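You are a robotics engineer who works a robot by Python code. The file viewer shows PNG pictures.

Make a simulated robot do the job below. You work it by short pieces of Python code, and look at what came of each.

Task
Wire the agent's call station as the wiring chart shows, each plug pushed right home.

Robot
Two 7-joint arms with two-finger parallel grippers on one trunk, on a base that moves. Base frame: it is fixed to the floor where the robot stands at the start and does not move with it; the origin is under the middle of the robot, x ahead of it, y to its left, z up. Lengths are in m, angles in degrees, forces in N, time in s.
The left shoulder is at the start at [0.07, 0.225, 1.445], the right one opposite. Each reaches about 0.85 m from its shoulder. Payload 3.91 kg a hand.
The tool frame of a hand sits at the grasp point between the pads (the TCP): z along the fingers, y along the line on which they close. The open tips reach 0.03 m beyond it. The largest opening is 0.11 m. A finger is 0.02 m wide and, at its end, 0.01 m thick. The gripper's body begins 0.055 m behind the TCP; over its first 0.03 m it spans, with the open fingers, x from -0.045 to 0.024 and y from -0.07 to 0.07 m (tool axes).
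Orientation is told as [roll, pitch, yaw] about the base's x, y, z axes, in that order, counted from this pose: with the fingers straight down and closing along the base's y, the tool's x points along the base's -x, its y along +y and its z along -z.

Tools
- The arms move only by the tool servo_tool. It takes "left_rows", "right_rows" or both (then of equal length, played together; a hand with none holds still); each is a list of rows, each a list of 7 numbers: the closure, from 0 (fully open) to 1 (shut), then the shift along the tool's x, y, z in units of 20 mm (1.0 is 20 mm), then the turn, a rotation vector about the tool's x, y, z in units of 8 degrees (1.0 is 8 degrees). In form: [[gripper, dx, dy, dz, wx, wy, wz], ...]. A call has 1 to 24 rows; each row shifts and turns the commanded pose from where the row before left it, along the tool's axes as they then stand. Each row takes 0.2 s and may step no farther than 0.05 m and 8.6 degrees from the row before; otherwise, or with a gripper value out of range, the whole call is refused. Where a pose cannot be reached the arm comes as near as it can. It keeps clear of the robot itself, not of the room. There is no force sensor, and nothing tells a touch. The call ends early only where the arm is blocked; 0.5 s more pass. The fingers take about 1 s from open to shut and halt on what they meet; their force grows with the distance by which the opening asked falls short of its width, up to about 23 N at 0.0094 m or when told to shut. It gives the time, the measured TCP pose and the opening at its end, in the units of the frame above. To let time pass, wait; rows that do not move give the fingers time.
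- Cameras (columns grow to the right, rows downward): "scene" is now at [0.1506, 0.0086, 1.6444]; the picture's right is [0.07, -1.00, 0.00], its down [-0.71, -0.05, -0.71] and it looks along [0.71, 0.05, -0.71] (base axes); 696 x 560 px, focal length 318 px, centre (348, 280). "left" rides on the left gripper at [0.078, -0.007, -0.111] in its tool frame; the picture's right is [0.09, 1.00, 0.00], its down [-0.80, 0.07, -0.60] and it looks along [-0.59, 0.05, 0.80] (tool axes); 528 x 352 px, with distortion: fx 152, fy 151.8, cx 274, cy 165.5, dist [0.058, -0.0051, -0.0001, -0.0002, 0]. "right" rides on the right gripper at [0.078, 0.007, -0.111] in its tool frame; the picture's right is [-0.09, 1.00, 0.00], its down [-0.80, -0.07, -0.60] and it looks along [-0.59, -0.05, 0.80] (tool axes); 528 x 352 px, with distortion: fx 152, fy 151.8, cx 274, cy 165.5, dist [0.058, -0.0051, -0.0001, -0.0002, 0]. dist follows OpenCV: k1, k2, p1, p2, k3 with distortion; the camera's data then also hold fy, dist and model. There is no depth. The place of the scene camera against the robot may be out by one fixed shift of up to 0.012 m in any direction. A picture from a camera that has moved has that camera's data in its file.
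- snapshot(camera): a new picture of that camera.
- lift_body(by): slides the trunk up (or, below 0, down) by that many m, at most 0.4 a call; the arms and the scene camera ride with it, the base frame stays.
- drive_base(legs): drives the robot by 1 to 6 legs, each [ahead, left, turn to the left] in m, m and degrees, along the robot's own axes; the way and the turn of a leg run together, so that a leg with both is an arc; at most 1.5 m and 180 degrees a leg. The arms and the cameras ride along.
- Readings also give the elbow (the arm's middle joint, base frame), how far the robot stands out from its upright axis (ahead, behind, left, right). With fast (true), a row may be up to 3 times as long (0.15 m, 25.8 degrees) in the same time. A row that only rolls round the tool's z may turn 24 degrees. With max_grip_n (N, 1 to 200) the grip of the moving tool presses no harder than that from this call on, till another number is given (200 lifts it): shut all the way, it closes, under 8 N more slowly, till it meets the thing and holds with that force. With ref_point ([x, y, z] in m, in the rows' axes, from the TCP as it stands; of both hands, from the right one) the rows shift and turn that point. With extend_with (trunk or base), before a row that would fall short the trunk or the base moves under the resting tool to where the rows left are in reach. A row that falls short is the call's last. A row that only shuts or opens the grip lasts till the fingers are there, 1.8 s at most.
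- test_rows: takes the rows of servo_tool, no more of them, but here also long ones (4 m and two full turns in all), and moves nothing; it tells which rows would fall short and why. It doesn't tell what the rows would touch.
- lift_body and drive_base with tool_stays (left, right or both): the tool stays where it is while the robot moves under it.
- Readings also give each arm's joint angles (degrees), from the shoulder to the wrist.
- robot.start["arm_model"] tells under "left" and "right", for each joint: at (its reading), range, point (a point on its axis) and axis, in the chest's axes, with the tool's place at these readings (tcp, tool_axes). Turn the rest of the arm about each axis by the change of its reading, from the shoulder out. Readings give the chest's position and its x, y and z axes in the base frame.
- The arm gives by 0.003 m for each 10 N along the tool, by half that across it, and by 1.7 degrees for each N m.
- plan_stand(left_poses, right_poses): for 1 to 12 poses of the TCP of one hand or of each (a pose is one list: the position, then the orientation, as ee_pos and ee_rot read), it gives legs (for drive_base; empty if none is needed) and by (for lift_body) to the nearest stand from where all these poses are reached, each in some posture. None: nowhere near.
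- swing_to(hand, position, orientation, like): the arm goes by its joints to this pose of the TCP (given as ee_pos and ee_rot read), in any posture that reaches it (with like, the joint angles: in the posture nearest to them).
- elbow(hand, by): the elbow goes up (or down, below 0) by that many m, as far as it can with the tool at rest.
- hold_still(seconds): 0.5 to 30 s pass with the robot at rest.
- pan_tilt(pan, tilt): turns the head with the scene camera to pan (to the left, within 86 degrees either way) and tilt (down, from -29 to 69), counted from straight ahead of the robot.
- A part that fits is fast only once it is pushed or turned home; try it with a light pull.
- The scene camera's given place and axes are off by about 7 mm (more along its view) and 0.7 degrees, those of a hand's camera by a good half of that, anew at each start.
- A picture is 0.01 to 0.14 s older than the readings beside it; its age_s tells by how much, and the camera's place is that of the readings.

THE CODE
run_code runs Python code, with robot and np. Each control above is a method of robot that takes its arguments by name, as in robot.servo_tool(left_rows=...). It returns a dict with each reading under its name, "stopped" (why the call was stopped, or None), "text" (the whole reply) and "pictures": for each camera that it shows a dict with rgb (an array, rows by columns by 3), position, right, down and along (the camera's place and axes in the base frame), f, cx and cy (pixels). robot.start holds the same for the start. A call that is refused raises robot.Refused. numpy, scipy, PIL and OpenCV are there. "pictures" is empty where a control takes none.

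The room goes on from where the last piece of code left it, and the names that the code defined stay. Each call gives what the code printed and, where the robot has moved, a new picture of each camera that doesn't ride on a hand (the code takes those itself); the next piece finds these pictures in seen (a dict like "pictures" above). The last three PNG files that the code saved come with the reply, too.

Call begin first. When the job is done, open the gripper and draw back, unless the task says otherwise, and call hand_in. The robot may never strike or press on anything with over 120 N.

Request:
begin()

```text
The code runs in /workdir/runs/start0.
time_s: 0.0
left_ee_pos: [0.4326, 0.5625, 1.0502]
left_ee_rot: [-0.1, 0.1, 0.0]
left_gripper_width: 0.11
left_joint angles: [17.5, 15.6, 40.9, 80.3, -0.6, -103.5, -42.7]
left_elbow: [0.1704, 0.3176, 1.1755]
right_ee_pos: [0.4242, -0.1302, 0.9848]
right_ee_rot: [-0.1, 0.1, 0.0]
right_gripper_width: 0.1098
right_joint angles: [-3.3, -0.3, -12.6, 101.4, -7.1, -98.1, 19.6]
right_elbow: [0.0727, -0.22, 1.1446]
trunk travel left (down, up): [-0.94, 0.0]
robot x, y, heading: [0.0, -0.0027, 0.1]
stands out: [0.485, 0.265, 0.633, 0.278]
chest position: [0.005, 0.0021, 1.4442]
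chest axes: [[1.0, 0.0, -0.003], [0.0, 1.0, -0.0015], [0.003, 0.0015, 1.0]]
head pan, tilt: [3.8, 44.8]
at 0 s; pictures: scene
```

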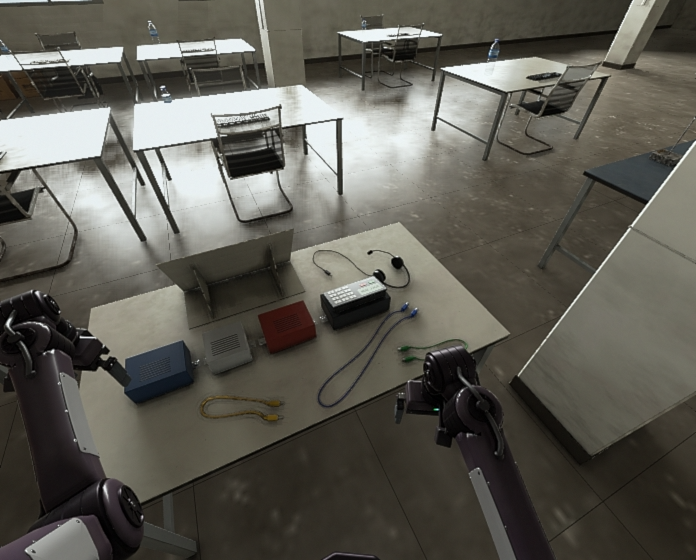

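```python
from PIL import Image
import cv2, json
print(robot.start.keys())
print(robot.start['arm_model'])
s=robot.start['pictures']['scene']
print({k:v for k,v in s.items() if k!='rgb'})
im=Image.fromarray(s['rgb'])
im.crop((70,200,530,480)).resize((1610,980),Image.LANCZOS).save('a.png')
for c in ['left','right']:
    r=robot.snapshot(camera=c)
    p=r['pictures'][c]
    print({k:v for k,v in p.items() if k!='rgb'})
    Image.fromarray(p['rgb']).resize((1056,704),Image.LANCZOS).save(c+'.png')
```

```text
dict_keys(['stopped', 'text', 'time_s', 'left_ee_pos', 'left_ee_rot', 'left_gripper_width', 'left_joint angles', 'left_elbow', 'right_ee_pos', 'right_ee_rot', 'right_gripper_width', 'right_joint angles', 'right_elbow', 'trunk travel left (down, up)', 'robot x, y, heading', 'stands out', 'chest position', 'chest axes', 'head pan, tilt', 'pictures', 'arm_model'])
{'left': {'at': [17.51, 15.59, 40.93, 80.35, -0.63, -103.52, -42.68], 'range': [[-66.0, 170.0], [-23.0, 147.0], [-147.0, 147.0], [2.0, 144.0], [-84.0, 84.0], [-115.0, 115.0], [-172.0, 172.0]], 'point': [[0.0656, 0.1529, 0.0006], [0.0656, 0.2229, 0.0007], [0.0919, 0.2472, -0.0818], [0.1667, 0.3165, -0.2665], [0.3714, 0.5098, -0.2179], [0.425, 0.5592, -0.2], [0.4252, 0.5593, -0.255]], 'axis': [[0.0, -1.0, -0.0014], [0.9527, -0.0004, 0.3038], [-0.2926, -0.27, 0.9173], [0.6859, -0.7277, 0.0046], [-0.1767, -0.1605, 0.9711], [0.678, -0.735, 0.0019], [-0.005, -0.002, 1.0]], 'slides': [False, False, False, False, False, False, False], 'tcp': [0.4259, 0.5596, -0.39], 'tool_axes': [[-1.0, -0.0002, -0.005], [-0.0002, 1.0, 0.002], [0.005, 0.002, -1.0]]}, 'right': {'at': [-3.33, -0.28, -12.63, 101.36, -7.12, -98.11, 19.64], 'range': [[-66.0, 170.0], [-23.0, 147.0], [-147.0, 147.0], [2.0, 144.0], [-84.0, 84.0], [-115.0, 115.0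], [-172.0, 172.0]], 'point': [[0.0656, -0.1571, 0.0002], [0.0656, -0.2271, 0.0001], [0.0607, -0.2265, -0.0898], [0.0686, -0.2208, -0.3005], [0.3467, -0.1591, -0.2789], [0.4165, -0.1341, -0.2679], [0.4168, -0.134, -0.3229]], 'axis': [[0.0, -1.0, -0.0014], [-0.9985, -0.0001, 0.0551], [-0.0551, 0.0063, -0.9985], [0.2181, -0.9758, -0.0182], [0.1379, 0.0493, -0.9892], [0.3361, -0.9418, -0.0001], [0.0051, 0.0019, -1.0]], 'slides': [False, False, False, False, False, False, False], 'tcp': [0.4175, -0.1338, -0.4579], 'tool_axes': [[-1.0, -0.0001, -0.0051], [-0.0001, 1.0, 0.0019], [0.0051, 0.0019, -1.0]]}}
{'position': array([0.1506, 0.0086, 1.6444]), 'right': array([ 0.0654, -0.9979,  0.0012]), 'down': array([-0.7057, -0.0472, -0.707 ]), 'along': array([ 0.7055,  0.0454, -0.7073]), 'f': 318.3, 'cx': 348.0, 'cy': 280.0, 'age_s': 0.09}
{'position': array([0.354 , 0.5559, 1.1607]), 'right': array([-8.780e-02,  9.961e-01, -8.000e-04]), 'down': array([0.8023, 0.0712, 0.5927]), 'along': array([ 0.5904,  0.0514, -0.8055]), 'f': 152.0, 'cx': 274.0, 'cy': 165.5, 'fy': 151.8, 'dist': array([ 0.058 , -0.0051, -0.0001, -0.0002,  0.    ]), 'model': 'radial', 'age_s': 0.09}
{'position': array([ 0.3451, -0.1237,  1.0965]), 'right': array([ 8.750e-02,  9.961e-01, -6.000e-04]), 'down': array([ 0.8007, -0.07  ,  0.595 ]), 'along': array([ 0.5927, -0.0526, -0.8037]), 'f': 152.0, 'cx': 274.0, 'cy': 165.5, 'fy': 151.8, 'dist': array([ 0.058 , -0.0051, -0.0001, -0.0002,  0.    ]), 'model': 'radial', 'age_s': 0.08}
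at 0 s; pictures: a.png, left.png, right.png
```

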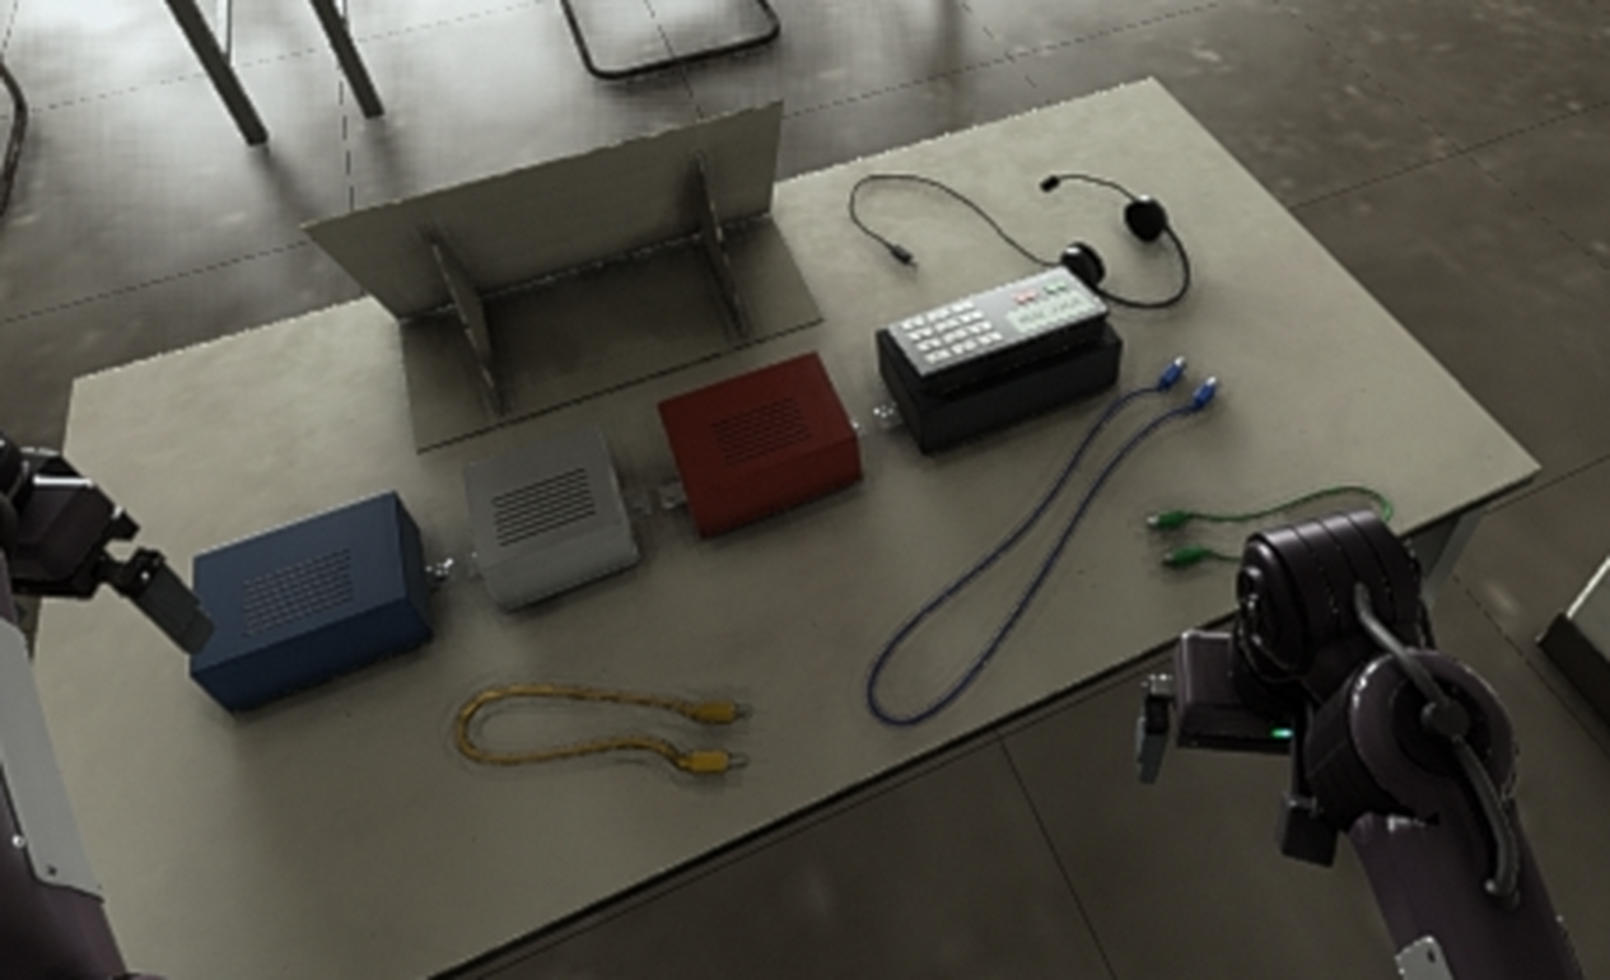

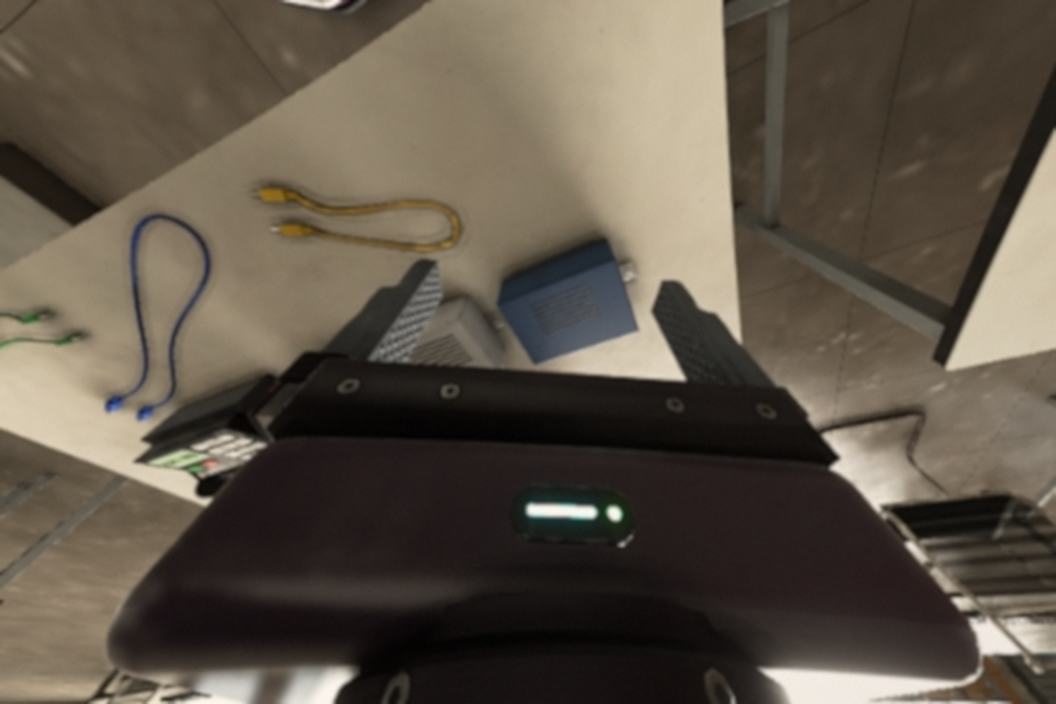

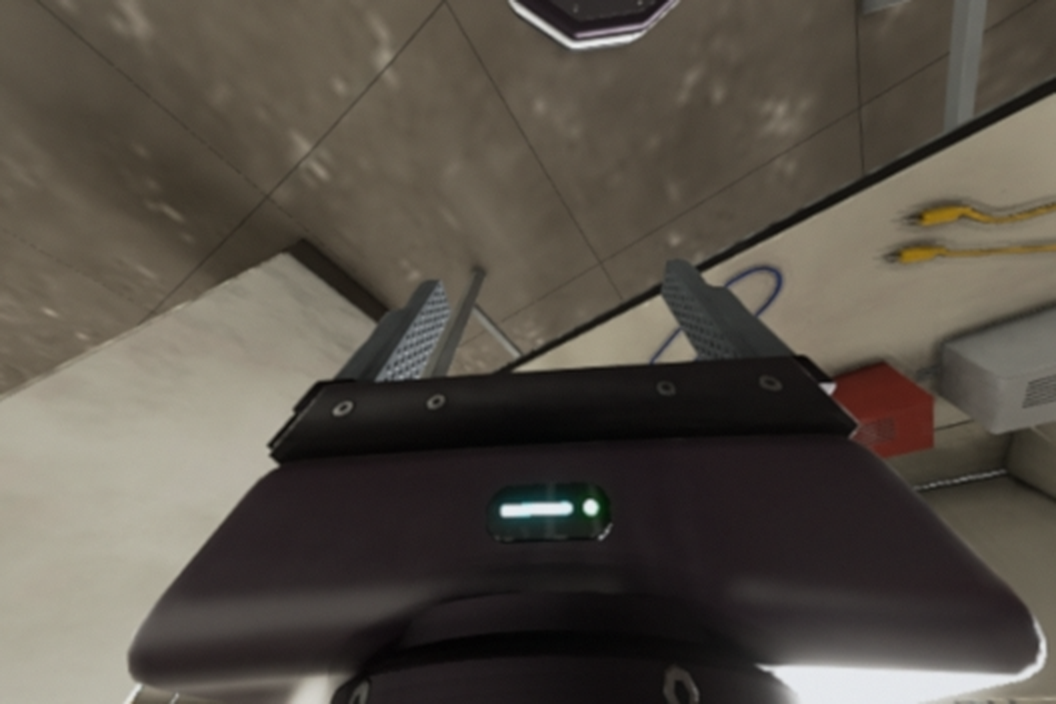

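```python
from scipy.spatial.transform import Rotation as Rot
import time
def ray(p,u,v):
    if 'dist' in p and p.get('dist') is not None:
        K=np.array([[p['f'],0,p['cx']],[0,p['fy'],p['cy']],[0,0,1]])
        x,y=cv2.undistortPointsIter(np.array([[[u,v]]],float),K,np.array(p['dist'],float),None,None,(3,100,1e-9))[0,0]
    else:
        x=(u-p['cx'])/p['f'];y=(v-p['cy'])/p['f']
    d=np.array(p['along'])+x*np.array(p['right'])+y*np.array(p['down'])
    return np.array(p['position'],float),d/np.linalg.norm(d)
def proj(p,P):
    P=np.asarray(P,float); d=P-np.array(p['position'])
    x=d@np.array(p['right']);y=d@np.array(p['down']);z=d@np.array(p['along'])
    x=x/z;y=y/z
    if 'dist' in p and p.get('dist') is not None:
        k1,k2,p1,p2,k3=p['dist'];r2=x*x+y*y
        k=1+k1*r2+k2*r2*r2+k3*r2**3
        xd=x*k+2*p1*x*y+p2*(r2+2*x*x);yd=y*k+p1*(r2+2*y*y)+2*p2*x*y
        return np.stack([p['f']*xd+p['cx'],p['fy']*yd+p['cy']],-1)
    return np.stack([p['f']*x+p['cx'],p['f']*y+p['cy']],-1)
def onz(p,u,v,z):
    o,d=ray(p,u,v); return o+d*(z-o[2])/d[2]
def tri(obs):
    A=np.zeros((3,3));b=np.zeros(3)
    for p,u,v in obs:
        o,d=ray(p,u,v);M=np.eye(3)-np.outer(d,d);A+=M;b+=M@o
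    P=np.linalg.solve(A,b)
    return P,[np.round(proj(p,P)-[u,v],1) for p,u,v in obs]
np.set_printoptions(precision=4,suppress=True,linewidth=160)
S0=robot.start['pictures']['scene']
L0=robot.snapshot(camera='left')['pictures']['left']
R0=robot.snapshot(camera='right')['pictures']['right']
def a2s(x,y): return 70+x/3.5,200+y/3.5
print(tri([(S0,*a2s(712,762)),(L0,272/2,194/2),(R0,938/2,215/2)]))
print(tri([(S0,*a2s(716,713)),(L0,291/2,231/2),(R0,918/2,255/2)]))
print(tri([(S0,*a2s(1203,395)),(L0,114/2,405/2)]))
for nm,(u,v) in dict(c1=(91,308),c2=(399,222),c3=(510,334),e=(143,503),e2=(80,385)).items():
    print(nm,onz(S0,u,v,0.74))
for nm,(u,v) in dict(pillar=(510,385),pillar2=(583,463),tab=(144,240),tab2=(178,233),tab3=(341,194),chair=(241,222),chair2=(291,213),rt=(541,268),lchair=(75,255)).items():
    print(nm,onz(S0,u,v,0.0))
```

```text
(array([0.4774, 0.2395, 0.7705]), [array([-3.3,  1.7]), array([-2.3,  1.9]), array([-5.2,  0.4])])
(array([0.5172, 0.2446, 0.7724]), [array([-2.9,  0.8]), array([-2.1,  1.1]), array([-4.6, -0.1])])
(array([ 0.8792, -0.1784,  0.7635]), [array([0.1, 0.3]), array([0.1, 0.2])])
c1 [0.8439 1.0028 0.74  ]
c2 [ 1.4715 -0.157   0.74  ]
c3 [ 0.8279 -0.5062  0.74  ]
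e [0.2776 0.5009 0.74  ]
e2 [0.5518 0.8443 0.74  ]
pillar [ 1.0358 -0.8278  0.    ]
pillar2 [ 0.6649 -1.053   0.    ]
tab [2.1483 1.8433 0.    ]
tab2 [2.2615 1.6034 0.    ]
tab3 [3.0003 0.2637 0.    ]
chair [2.4575 1.1149 0.    ]
chair2 [2.6298 0.6974 0.    ]
rt [ 2.0171 -1.3407  0.    ]
lchair [1.9261 2.2883 0.    ]
at 0 s; pictures: none, as the robot has not moved
```

```python
pics={}
ims=[]
for pan,tilt in [(60,45),(85,60),(-60,45)]:
    r=robot.pan_tilt(pan=pan,tilt=tilt)
    p=r['pictures'].get('scene') or robot.snapshot(camera='scene')['pictures']['scene']
    pics[(pan,tilt)]=p
    Image.fromarray(p['rgb']).resize((1044,840),Image.LANCZOS).save(f'p{pan}.png')
print(r['text'])
```

```text
time_s: 5.6
left_ee_pos: [0.4329, 0.5626, 1.05]
left_ee_rot: [-0.1, 0.1, 0.0]
left_gripper_width: 0.11
left_joint angles: [17.6, 15.7, 40.9, 80.2, -0.6, -103.5, -42.7]
left_elbow: [0.1722, 0.3181, 1.1802]
right_ee_pos: [0.4243, -0.13, 0.9848]
right_ee_rot: [-0.1, 0.1, 0.0]
right_gripper_width: 0.1098
right_joint angles: [-3.2, -0.2, -12.7, 101.3, -7.1, -98.2, 19.7]
right_elbow: [0.0727, -0.22, 1.1446]
trunk travel left (down, up): [-0.94, 0.0]
robot x, y, heading: [0.0, -0.0027, 0.1]
stands out: [0.485, 0.265, 0.633, 0.278]
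chest position: [0.005, 0.002, 1.4442]
chest axes: [[1.0, 0.0, -0.003], [0.0, 1.0, -0.0014], [0.003, 0.0014, 1.0]]
head pan, tilt: [-60.0, 45.1]
at 6 s; pictures: scene, p60.png, p85.png, p-60.png
```

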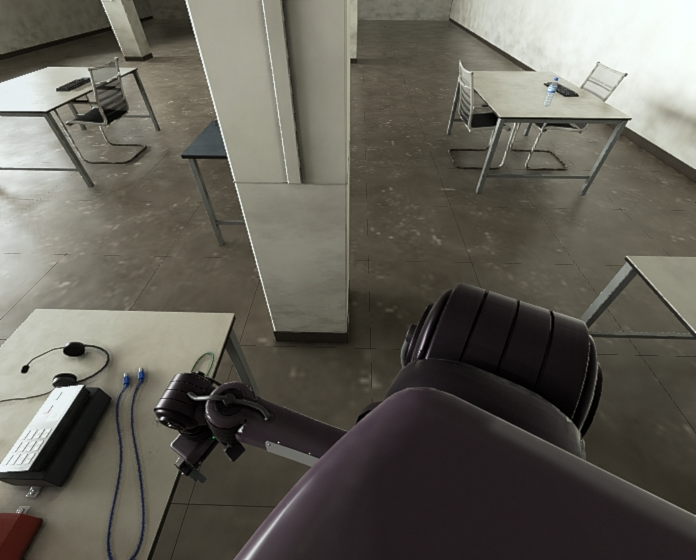

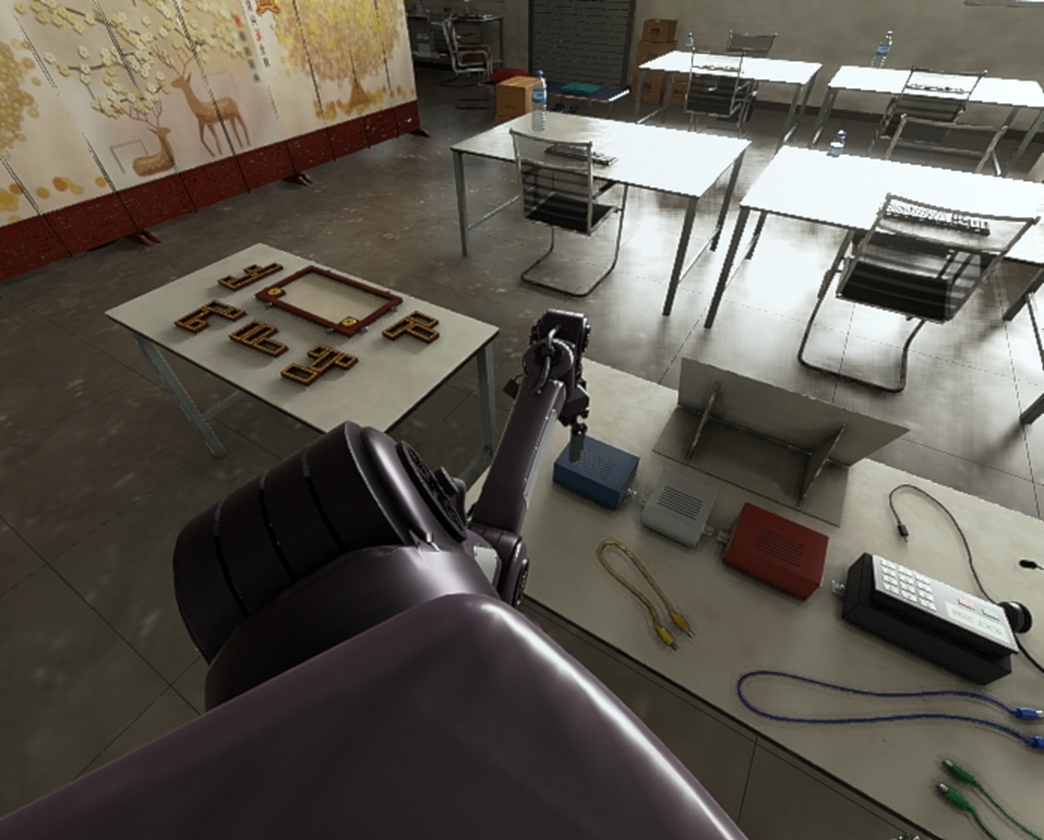

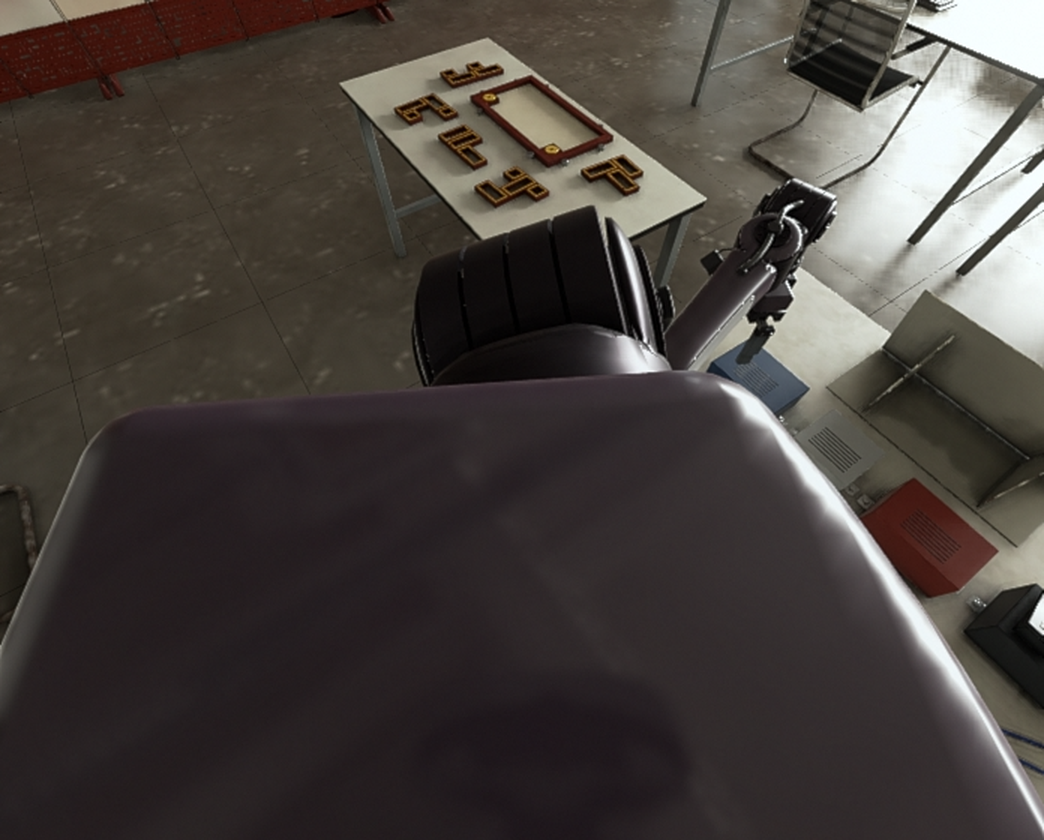

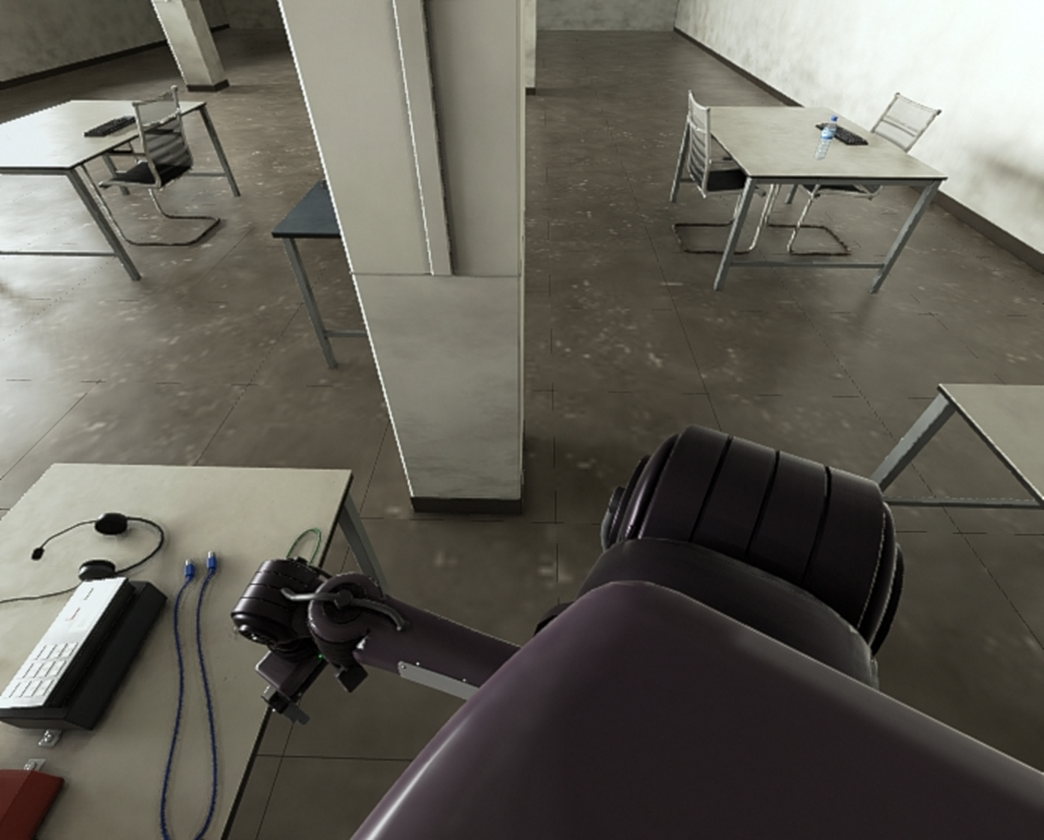

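```python
def ortho(plist,z,xr,yr,res,grid=0.5,fn=None):
    # image up = +x, left = +y
    xs=np.arange(xr[1],xr[0],-res);ys=np.arange(yr[1],yr[0],-res)
    X,Y=np.meshgrid(xs,ys,indexing='ij');P=np.stack([X,Y,np.full_like(X,z)],-1)
    out=np.zeros(X.shape+(3,),np.uint8);best=np.full(X.shape,-1.0)
    for p in plist:
        uv=proj(p,P);d=P-p['position'];c=(d@p['along'])/np.linalg.norm(d,axis=-1)
        h,w=p['rgb'].shape[:2]
        ok=(c>0.3)&(uv[...,0]>0)&(uv[...,0]<w-1)&(uv[...,1]>0)&(uv[...,1]<h-1)&(c>best)
        im=cv2.remap(p['rgb'],uv[...,0].astype(np.float32),uv[...,1].astype(np.float32),cv2.INTER_CUBIC)
        out[ok]=im[ok];best[ok]=c[ok]
    out=np.ascontiguousarray(out)
    if grid:
        for x in np.arange(np.ceil(xr[0]/grid)*grid,xr[1],grid):
            i=int((xr[1]-x)/res);cv2.line(out,(0,i),(out.shape[1],i),(0,255,255),1);cv2.putText(out,f'x{x:.2f}',(2,i-2),0,0.4,(255,255,0),1)
        for y in np.arange(np.ceil(yr[0]/grid)*grid,yr[1],grid):
            j=int((yr[1]-y)/res);cv2.line(out,(j,0),(j,out.shape[0]),(0,255,255),1);cv2.putText(out,f'y{y:.2f}',(j+2,12),0,0.4,(255,255,0),1)
    if fn: Image.fromarray(out).save(fn)
    return out
pl=[S0,pics[(60,45)],pics[(-60,45)]]
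ortho(pl,0.76,(-1.5,3.5),(-3,3),0.005,fn='m1.png');ortho(pl,0.0,(-1.5,3.5),(-3,3),0.005,fn='m0.png')
r=robot.pan_tilt(pan=10,tilt=50)
```

```text
at 7 s; pictures: scene, m1.png, m0.png
```

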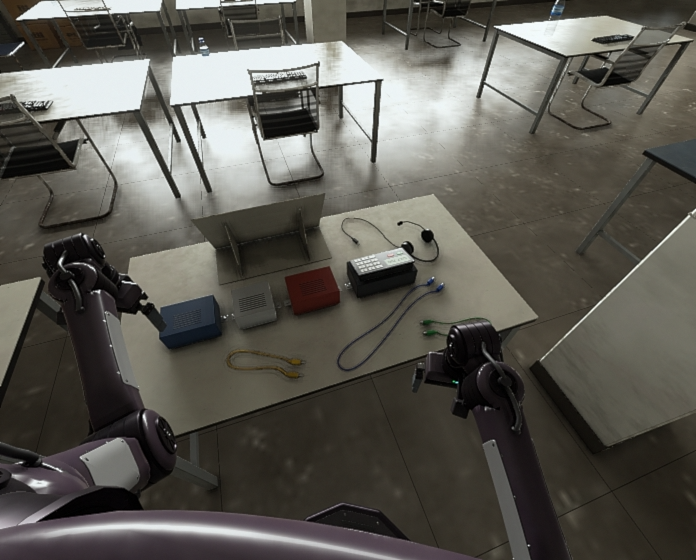

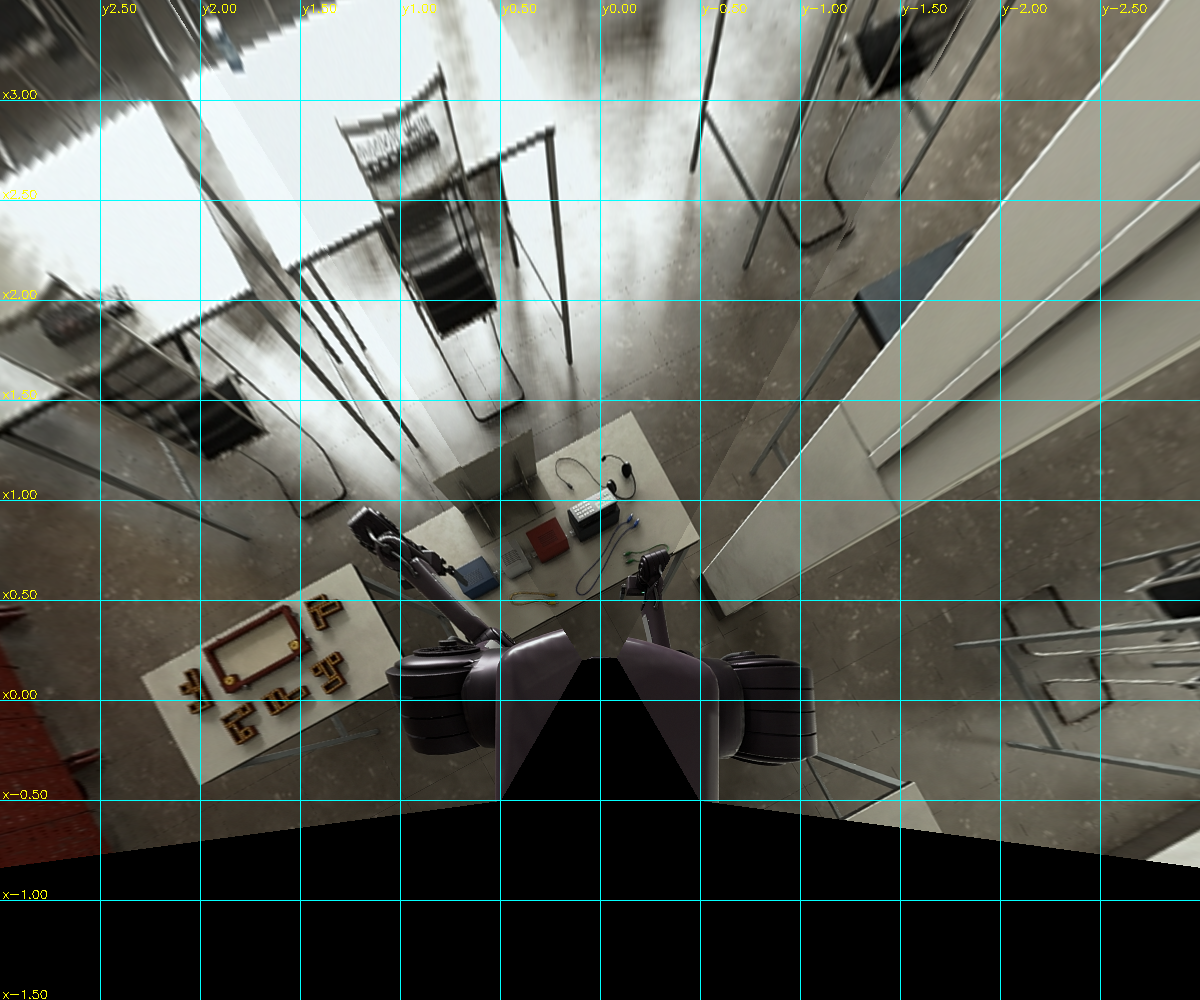

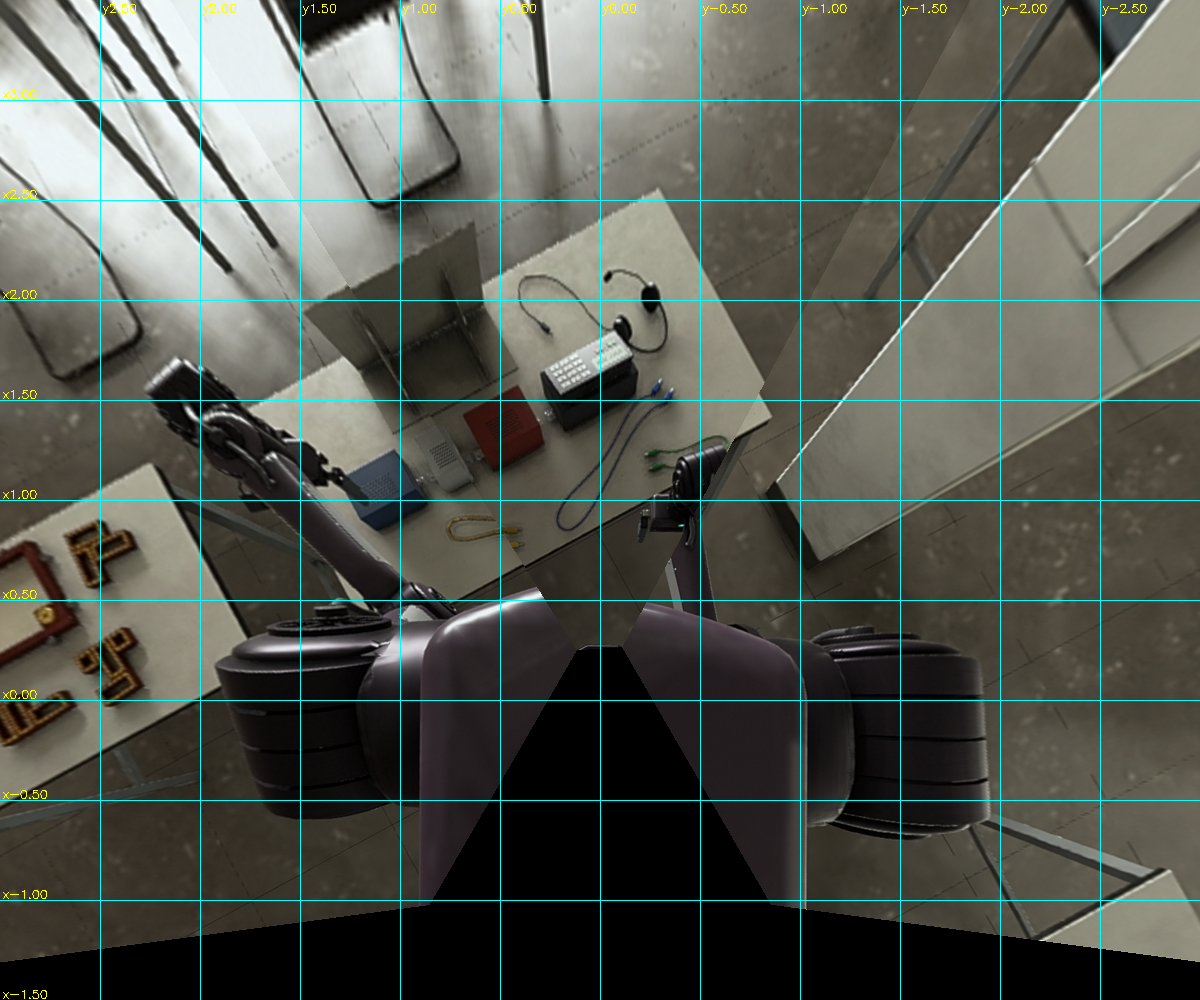

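```python
RB=np.diag([-1.,1,-1])
def e2R(e): return Rot.from_euler('xyz',e,degrees=True).as_matrix()@RB
def R2e(R): return Rot.from_matrix(R@RB).as_euler('xyz',degrees=True)
ST={'r':r}
GR={'left':0.0,'right':0.0}
def upd(r):
    ST['r']=r
    if r.get('stopped'): print('STOPPED:',r['stopped'])
    return r
def pose(h):
    r=ST['r'];return np.array(r[h+'_ee_pos'],float),e2R(r[h+'_ee_rot'])
def mkrows(p0,R0,wps,g,step=0.03,astep=7.0):
    rows=[]
    for p1,R1 in wps:
        p1=np.array(p1,float)
        rv=Rot.from_matrix(R0.T@R1).as_rotvec()
        n=int(max(1,np.ceil(np.linalg.norm(p1-p0)/step-1e-6),np.ceil(np.degrees(np.linalg.norm(rv))/astep-1e-6)))
        Rc=R0.copy()
        for i in range(n):
            d=Rc.T@(p1-p0)/n
            rows.append([float(g)]+list(map(float,d/0.02))+list(map(float,np.degrees(rv)/n/8)))
            Rc=Rc@Rot.from_rotvec(rv/n).as_matrix()
        p0,R0=p1,R1
    return rows
def play(h,rows,**kw):
    for i in range(0,len(rows),24):
        r=upd(robot.servo_tool(**{h+'_rows':rows[i:i+24]},**kw))
        if r.get('stopped'): break
    return r
def goto(h,p=None,R=None,g=None,step=0.03,astep=7.0,quiet=False,**kw):
    p0,R0=pose(h)
    if p is None:p=p0
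    if R is None:R=R0
    if g is not None: GR[h]=g
    r=play(h,mkrows(p0,R0,[(p,R)],GR[h],step,astep),**kw)
    p1,R1=pose(h)
    if not quiet: print(h,'at',p1,np.round(R2e(R1),1),'err mm',np.round((p1-p)*1000,1),'deg',round(np.degrees(Rot.from_matrix(R1.T@R).magnitude()),2),'w',r[h+'_gripper_width'])
    return r
def test(h,wps):
    p0,R0=pose(h)
    rows=mkrows(p0,R0,wps,GR[h],0.15,30)
    return robot.test_rows(**{h+'_rows':rows})['text']
def snap(c): 
    r=robot.snapshot(camera=c); return r['pictures'][c]
def save(p,fn,s=2,box=None):
    im=Image.fromarray(p['rgb'])
    if box: im=im.crop(box)
    im.resize((int(im.width*s),int(im.height*s)),Image.BICUBIC).save(fn)
goto('left',[0.35,0.28,1.15],e2R([0,0,0]))
goto('right',[0.35,-0.28,1.15],e2R([0,0,0]))
r=upd(robot.drive_base(legs=[[0,0,28.4]]))
r=upd(robot.pan_tilt(pan=0,tilt=50))
print(r['text'])
```

```text
left at [0.397  0.4487 1.0892] [ 0.2  0.  -0.1] err mm [ 47.  168.7 -60.8] deg 0.22 w 0.11
right at [ 0.4101 -0.1568  1.0139] [-0.1  0.1  0. ] err mm [  60.1  123.2 -136.1] deg 0.14 w 0.1098
time_s: 14.2
left_ee_pos: [0.1286, 0.5882, 1.0884]
left_ee_rot: [-0.1, 0.1, 29.2]
left_gripper_width: 0.11
left_joint angles: [2.9, 11.1, 26.1, 106.2, 20.8, -115.2, -46.0]
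left_elbow: [-0.0538, 0.3044, 1.153]
right_ee_pos: [0.4339, 0.0619, 1.0123]
right_ee_rot: [-0.1, 0.1, 29.2]
right_gripper_width: 0.1098
right_joint angles: [-5.0, -9.1, 2.2, 106.9, -38.3, -104.5, 34.3]
right_elbow: [0.1422, -0.125, 1.1477]
trunk travel left (down, up): [-0.94, 0.0]
robot x, y, heading: [0.0005, -0.0014, 29.3]
stands out: [0.461, 0.265, 0.521, 0.286]
chest position: [0.004, 0.0028, 1.4461]
chest axes: [[0.8727, 0.4883, -0.0027], [-0.4883, 0.8727, -0.0011], [0.0018, 0.0023, 1.0]]
head pan, tilt: [-0.1, 50.0]
at 14 s; pictures: scene
```

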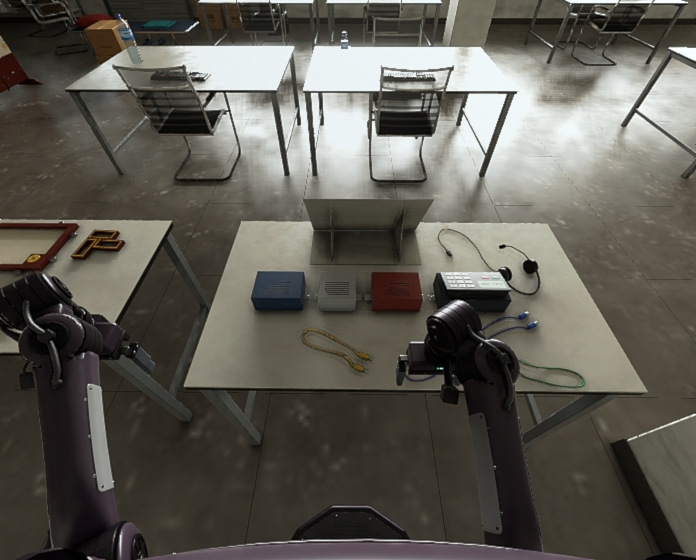

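```python
S1=seen['scene']
save(S1,'a.png',4,(230,190,600,400))
AM=robot.start['arm_model']
def chest(r=None):
    r=r or ST['r'];return np.array(r['chest position']),np.array(r['chest axes']).T
def fk_c(h,q):
    m=AM[h];R=np.eye(3);t=np.zeros(3);pts=[];axs=[]
    for i in range(7):
        a=np.array(m['axis'][i]);a=a/np.linalg.norm(a);c=np.array(m['point'][i])
        pts.append(R@c+t);axs.append(R@a)
        Ri=Rot.from_rotvec(a*np.radians(q[i]-m['at'][i])).as_matrix()
        t=R@(c-Ri@c)+t;R=R@Ri
    return R@np.array(m['tcp'])+t,R@np.array(m['tool_axes']).T,np.array(pts),np.array(axs)
def fk(h,q,ch=None):
    c,A=ch or chest();p,R,pts,axs=fk_c(h,q)
    return A@p+c,A@R,pts@A.T+c
for h in ['left','right']:
    p,R,pts=fk(h,ST['r'][h+'_joint angles']);print(p,R2e(R),pose(h)[0]);print(pts)
from scipy.optimize import least_squares
def ik(h,p,R,ch=None,q0=None,n=1,margin=3,seed=0):
    c,A=ch or chest();pc=A.T@(np.array(p)-c);Rc=A.T@R
    rg=np.array(AM[h]['range']);lo=rg[:,0]+margin;hi=rg[:,1]-margin;mid=rg.mean(1);half=(hi-lo)/2
    rs=np.random.RandomState(seed);out=[]
    for k in range(n):
        q=np.array(q0 if (q0 is not None and k==0) else mid+half*rs.uniform(-.7,.7,7),float);q=np.clip(q,lo+.01,hi-.01)
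        for it in range(80):
            pp,RR,pts,axs=fk_c(h,q)
            e=np.r_[pc-pp,0.3*Rot.from_matrix(Rc@RR.T).as_rotvec()]
            J=np.vstack([np.cross(axs,pp-pts).T,0.3*axs.T])
            x=(q-mid)/half;W=1/(1+20*np.abs(x)**8)
            Ji=(W[:,None]*J.T)@np.linalg.inv(J@(W[:,None]*J.T)+1e-4*np.eye(6))
            dq=Ji@e
            if it<60: dq+=(np.eye(7)-np.linalg.pinv(J)@J)@(-0.15*x**5)
            m=np.abs(dq).max()
            if m>0.3:dq*=0.3/m
            q=np.clip(q+np.degrees(dq),lo,hi)
        out.append((np.linalg.norm(e),np.abs((q-mid)/half).max(),q))
    out.sort(key=lambda o:(o[0]>0.002,o[1] if o[0]<=0.002 else o[0]))
    return out
```

```text
[0.1279 0.5844 1.0925] [-0.0196 -0.0476 29.1501] [0.1286 0.5882 1.0884]
[[-0.0134  0.1683  1.4464]
 [-0.0476  0.2294  1.4464]
 [-0.0522  0.2467  1.3582]
 [-0.0514  0.3034  1.155 ]
 [ 0.1103  0.5187  1.2506]
 [ 0.1277  0.5844  1.2825]
 [ 0.1277  0.5843  1.2275]]
[0.4333 0.0595 1.0149] [-0.0439 -0.0322 29.3137] [0.4339 0.0619 1.0123]
[[ 0.138  -0.1023  1.4463]
 [ 0.1721 -0.1634  1.4463]
 [ 0.1585 -0.1546  1.3577]
 [ 0.1442 -0.1253  1.1493]
 [ 0.4009 -0.0054  1.1861]
 [ 0.4331  0.0596  1.2049]
 [ 0.4331  0.0596  1.1499]]
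at 14 s; pictures: a.png
```

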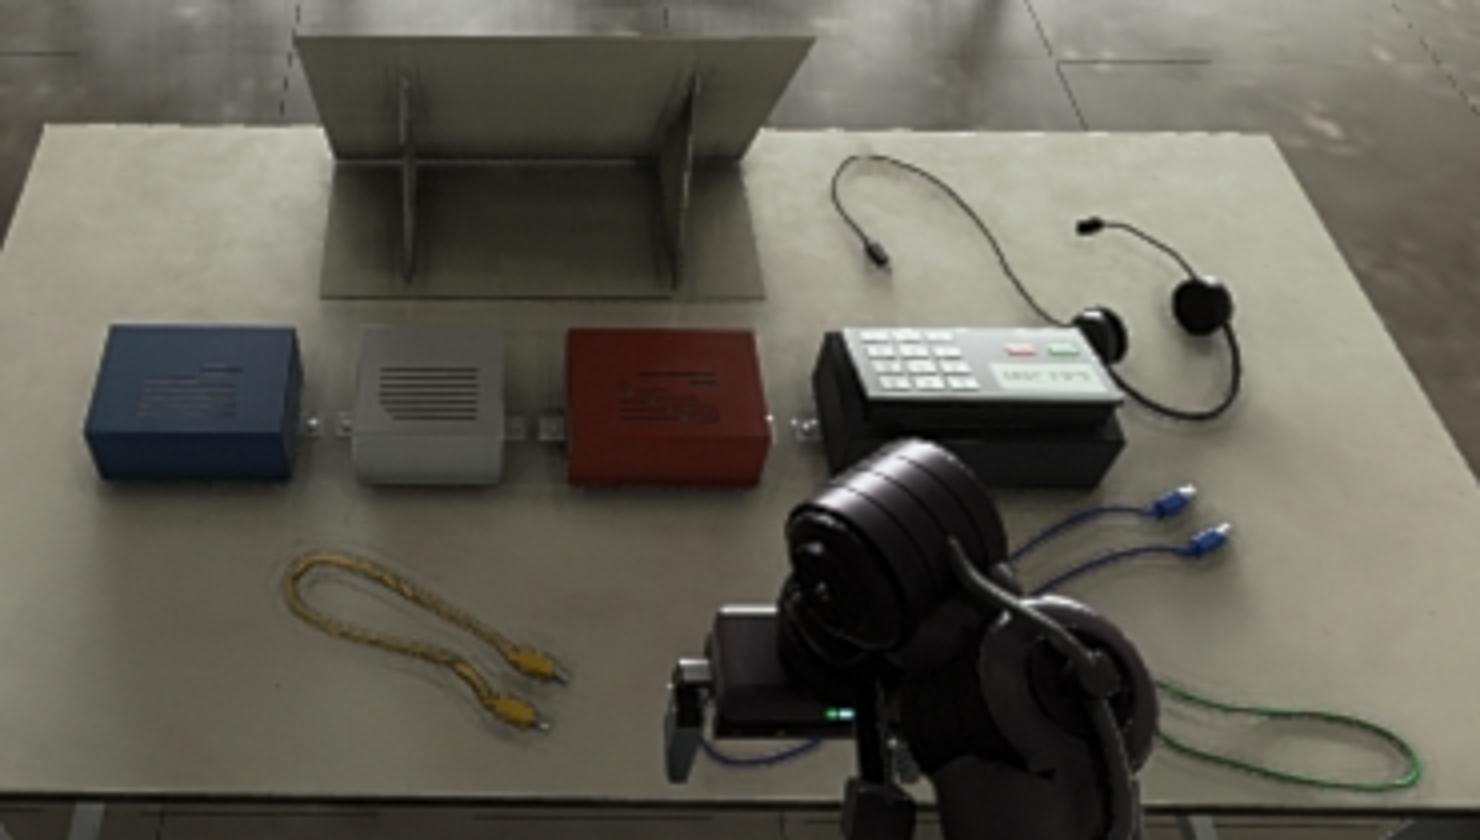

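```python
a=onz(S1,185,388,.76);b=onz(S1,646,392,.76);c=onz(S1,241,221,.76);d=onz(S1,547,223.5,.76)
print(np.degrees(np.arctan2(*(a-b)[[1,0]]))-90,np.degrees(np.arctan2(*(c-d)[[1,0]]))-90)
TH=28.8
def setTH(t):
    global TH,RT
    TH=t;RT=Rot.from_euler('z',TH,degrees=True).as_matrix()
setTH(28.8)
def W(x,y=None,z=None): return RT@(np.array(x,float) if y is None else np.array([x,y,z],float))
def T(p): return RT.T@np.array(p)
for q in (a,b,c,d):print(T(q))
def c2s(x,y):return 230+x/4,190+y/4
def s0(x,y):return a2s(x,y)
P60=pics[(60,45)]
for nm,u in dict(blue_bl=(105,481),blue_br=(288,483),red_bl=(570,486),red_br=(757,487),phone_br=(1095,490),base_l=(321,297),base_r=(765,297),board_l=(335,160),board_r=(742,161),hp=(877,255)).items():
    print(nm,T(onz(S1,*c2s(*u),.76)))
for nm,u,v in [('chartTL',(296,36),(303,227)),('chartTR',(815,38),(783,101)),('redFL',(568,328),(658,404)),('redFR',(752,331),(817,353)),('blueFR',(296,328),(395,492))]:
    P,e=tri([(S1,*c2s(*u)),(S0,*s0(*v))]);print(nm,T(P),e)
for z in (.81,.82,.83):
    print(z,T(onz(S1,*c2s(568,328),z)),T(onz(S1,*c2s(568,437),z)))
for z in (.9,.95,1.0):
    print(z,T(onz(S1,*c2s(296,36),z)),T(onz(S1,*c2s(815,38),z)))
```

```text
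28.690107438321945 28.525443153321547
[0.4798 0.4591 0.76  ]
[ 0.4773 -0.8232  0.76  ]
[1.1987 0.4622 0.76  ]
[ 1.1925 -0.8305  0.76  ]
blue_bl [0.743  0.3102 0.76  ]
blue_br [0.7421 0.1581 0.76  ]
red_bl [ 0.7408 -0.0757  0.76  ]
red_br [ 0.7409 -0.2305  0.76  ]
phone_br [ 0.7399 -0.5096  0.76  ]
base_l [0.9518 0.148  0.76  ]
base_r [ 0.9549 -0.2673  0.76  ]
board_l [1.1439 0.1494 0.76  ]
board_r [ 1.1456 -0.2705  0.76  ]
hp [ 1.0108 -0.383   0.76  ]
chartTL [0.9854 0.1465 1.0265] [array([0. , 0.3]), array([-0.1, -0.3])]
chartTR [ 1.0205 -0.2748  1.0015] [array([0. , 0.3]), array([-0.1, -0.3])]
redFL [ 0.8667 -0.0763  0.8125] [array([0. , 0.5]), array([-0.2, -0.5])]
redFR [ 0.8713 -0.2365  0.8042] [array([0. , 0.5]), array([-0.2, -0.5])]
blueFR [0.8509 0.1545 0.8295] [array([0. , 0.3]), array([-0.1, -0.3])]
0.81 [ 0.871  -0.0766  0.81  ] [ 0.7542 -0.0717  0.81  ]
0.82 [ 0.8622 -0.0756  0.82  ] [ 0.7468 -0.0708  0.82  ]
0.83 [ 0.8534 -0.0747  0.83  ] [ 0.7395 -0.0699  0.83  ]
0.9 [1.1617 0.1766 0.9   ] [ 1.1625 -0.3194  0.9   ]
0.95 [1.0926 0.1648 0.95  ] [ 1.0933 -0.2976  0.95  ]
1.0 [1.0235 0.153  1.    ] [ 1.0242 -0.2757  1.    ]
at 14 s; pictures: none, as the robot has not moved
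```

```python
def RTe(roll,pitch,yaw): return RT@e2R([roll,pitch,yaw])
_goto=goto
def goto(h,p=None,R=None,g=None,**kw):
    r=_goto(h,p,R,g,**kw)
    if p is not None and np.linalg.norm(pose(h)[0]-p)>0.004: print('   ',[l for l in r['text'].split('\n') if ':' not in l or 'row' in l or 'joint' in l])
    return r
goto('right',W(0.36,-0.22,1.08),RTe(0,-45,0))
goto('left',W(0.36,0.22,1.08),RTe(0,-45,0))
r=upd(robot.drive_base(legs=[[-0.1,0,0],[0,0,90]]))
r=upd(robot.pan_tilt(pan=0,tilt=40))
print(r['text'])
```

```text
right at [ 0.4204 -0.018   1.0793] [  0.1 -44.8  28.6] err mm [-1.1  1.4 -0.7] deg 0.25 w 0.1098
left at [0.1626 0.4929 1.0845] [  0.  -18.9  29.3] err mm [-46.9 126.7   4.5] deg 26.1 w 0.11
    ['left_joint angles: [-11.1, -10.3, 22.1, 127.0, 25.0, -96.1, -49.0]', "left hand out of reach, approached as far as the arm can: row 4 (row 4: the arm would meet the robot's body; short by 0.018 m and 4.0 degrees)", 'right_joint angles: [-33.4, 57.9, -28.3, 137.9, 29.9, -50.9, 37.0]', "left joints allow a turn about the tool's z of: [0.0, -20.0]"]
time_s: 24.6
left_ee_pos: [-0.5748, 0.1279, 1.0861]
left_ee_rot: [0.1, -18.8, 117.5]
left_gripper_width: 0.11
left_joint angles: [-11.1, -10.3, 22.1, 126.9, 25.0, -96.1, -49.0]
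left_elbow: [-0.2619, -0.1035, 1.1512]
right_ee_pos: [-0.057, 0.3718, 1.0783]
right_ee_rot: [0.1, -44.8, 116.8]
right_gripper_width: 0.1098
right_joint angles: [-33.4, 57.9, -28.3, 137.9, 29.9, -50.9, 37.0]
right_elbow: [0.3366, 0.1646, 1.2961]
trunk travel left (down, up): [-0.941, -0.001]
robot x, y, heading: [-0.0866, -0.0544, 117.5]
stands out: [0.406, 0.265, 0.421, 0.552]
chest position: [-0.0883, -0.046, 1.4454]
chest axes: [[-0.4622, 0.8868, -0.0016], [-0.8868, -0.4622, 0.0006], [-0.0003, 0.0017, 1.0]]
head pan, tilt: [-0.1, 40.0]
at 25 s; pictures: scene
```

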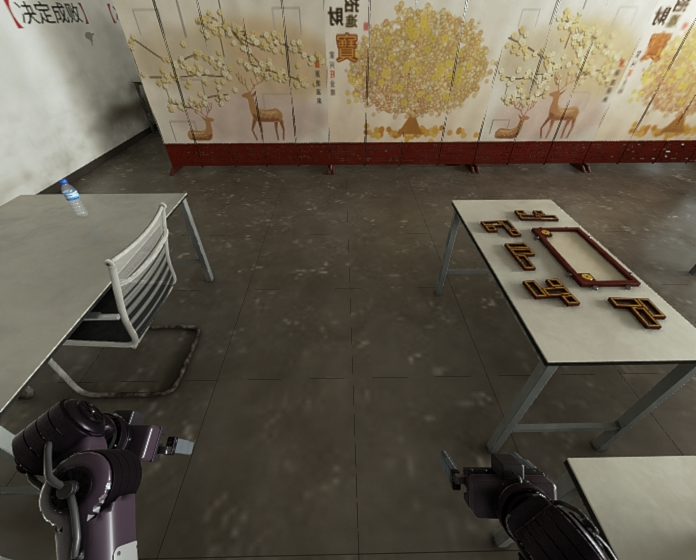

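```python
S2=seen['scene']
for nm,u,v,z in [('chairfoot',200,327,0),('chairfoot2',175,394,0),('chairback',165,205,.95),('chairback2',110,264,.95),('ltab',186,193,.76),('t1',453,200,.76),('t2',551,200,.76),('t3',545,363,.76),('screenfoot',330,175,0),('screenfoot',588,172,0),('scr',172,175,0)]:
    print(nm,T(onz(S2,u,v,z)))
for nm,u,v,z in [('chairfoot',176,181,0),('chairfoot2',228,180,0),('chairfoot3',372,181,0),('tab',66,92,.76),('tab2',278,92,.76)]:
    print(nm,T(onz(S1,u,v,z)))
print(T([*ST['r']['robot x, y, heading'][:2],0]))
```

```text
chairfoot [-1.0778  1.6369  0.    ]
chairfoot2 [-1.0531  1.1358  0.    ]
chairback [-0.9351  1.5609  0.95  ]
chairback2 [-0.9429  1.0976  0.95  ]
ltab [-1.0956  2.1064  0.76  ]
t1 [0.5969 1.9651 0.76  ]
t2 [1.2039 1.9502 0.76  ]
t3 [0.5729 0.7679 0.76  ]
screenfoot [-0.2391  4.2735  0.    ]
screenfoot [3.2325 4.2903 0.    ]
scr [-2.3315  4.3254 -0.    ]
chairfoot [2.6647 1.5713 0.    ]
chairfoot2 [2.6845 1.1057 0.    ]
chairfoot3 [ 2.6792 -0.2002  0.    ]
tab [2.5902 2.0079 0.76  ]
tab2 [2.6044 0.5124 0.76  ]
[-0.1021 -0.006   0.    ]
at 25 s; pictures: none, as the robot has not moved
```

```python
def base():
    x,y,h=ST['r']['robot x, y, heading'];p=T([x,y,0]);return np.array([p[0],p[1],(h-TH+180)%360-180])
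def driveto(X,Y,H=None,**kw):
    b=base();legs=[]
    d=np.array([X,Y])-b[:2];c,s=np.cos(np.radians(b[2])),np.sin(np.radians(b[2]))
    l=np.array([c*d[0]+s*d[1],-s*d[0]+c*d[1]]);n=int(np.ceil(np.linalg.norm(l)/1.45))
    if np.linalg.norm(l)>0.003: legs+=[[float(l[0]/n),float(l[1]/n),0]]*n
    if H is not None:
        t=(H-b[2]+180)%360-180
        if abs(t)>0.3: legs.append([0,0,float(t)])
    if legs: r=upd(robot.drive_base(legs=legs,**kw))
    print('base',base())
driveto(-0.15,2.8,0)
```

```text
base [-0.1748  2.8409 -0.7   ]
at 45 s; pictures: scene
```

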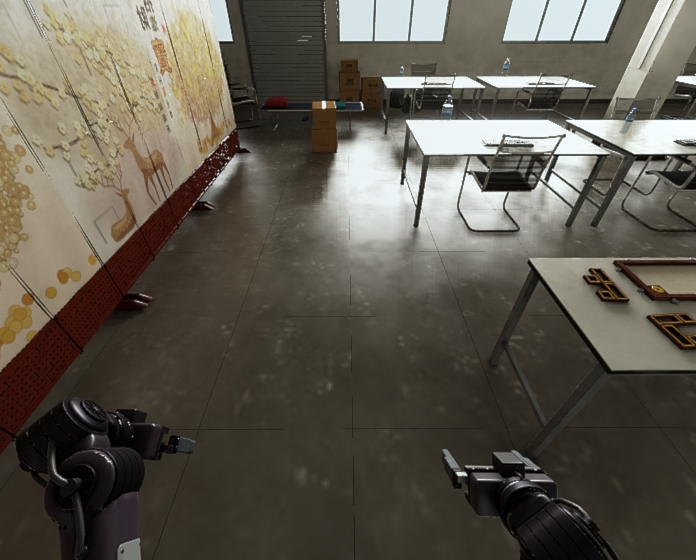

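```python
S3=seen['scene']
for nm,u,v,z in [('chairfoot',470,231,0),('chairfoot2',520,232,0),('leg',416,226,0),('tab',422,155,.76),('t1',528,258,.76),('t2',607,373,.76)]:
    print(nm,T(onz(S3,u,v,z)))
driveto(1.85,2.8,-90)
```

```text
chairfoot [2.6724 1.608  0.    ]
chairfoot2 [2.6481 1.1237 0.    ]
leg [2.7742 2.1232 0.    ]
tab [2.6086 2.2073 0.76  ]
t1 [1.1878 1.972  0.76  ]
t2 [0.56   1.9948 0.76  ]
base [  1.8359   2.8254 -87.7   ]
at 60 s; pictures: scene
```

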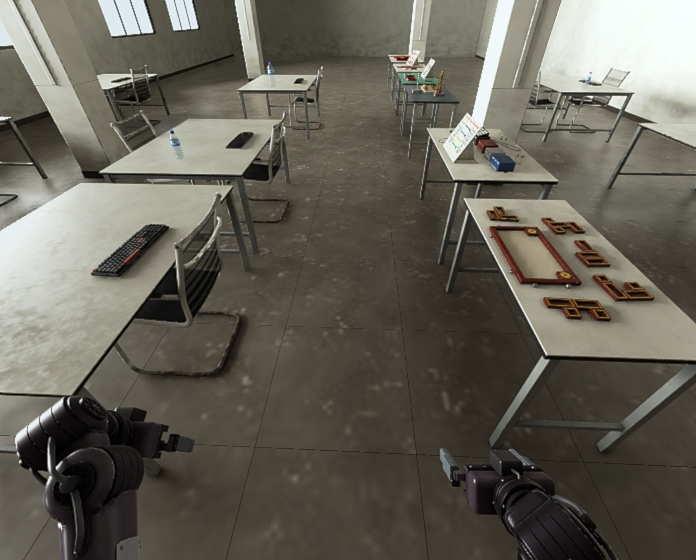

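```python
driveto(1.85,1.4,-90)
driveto(1.85,-0.06,180)
r=upd(robot.pan_tilt(pan=0,tilt=45))
S4=snap('scene')
save(S4,'a.png',4,(170,170,530,420))
```

```text
base [  1.8536   1.3832 -90.3   ]
base [   1.8536   -0.0929 -177.    ]
at 83 s; pictures: scene, a.png
```

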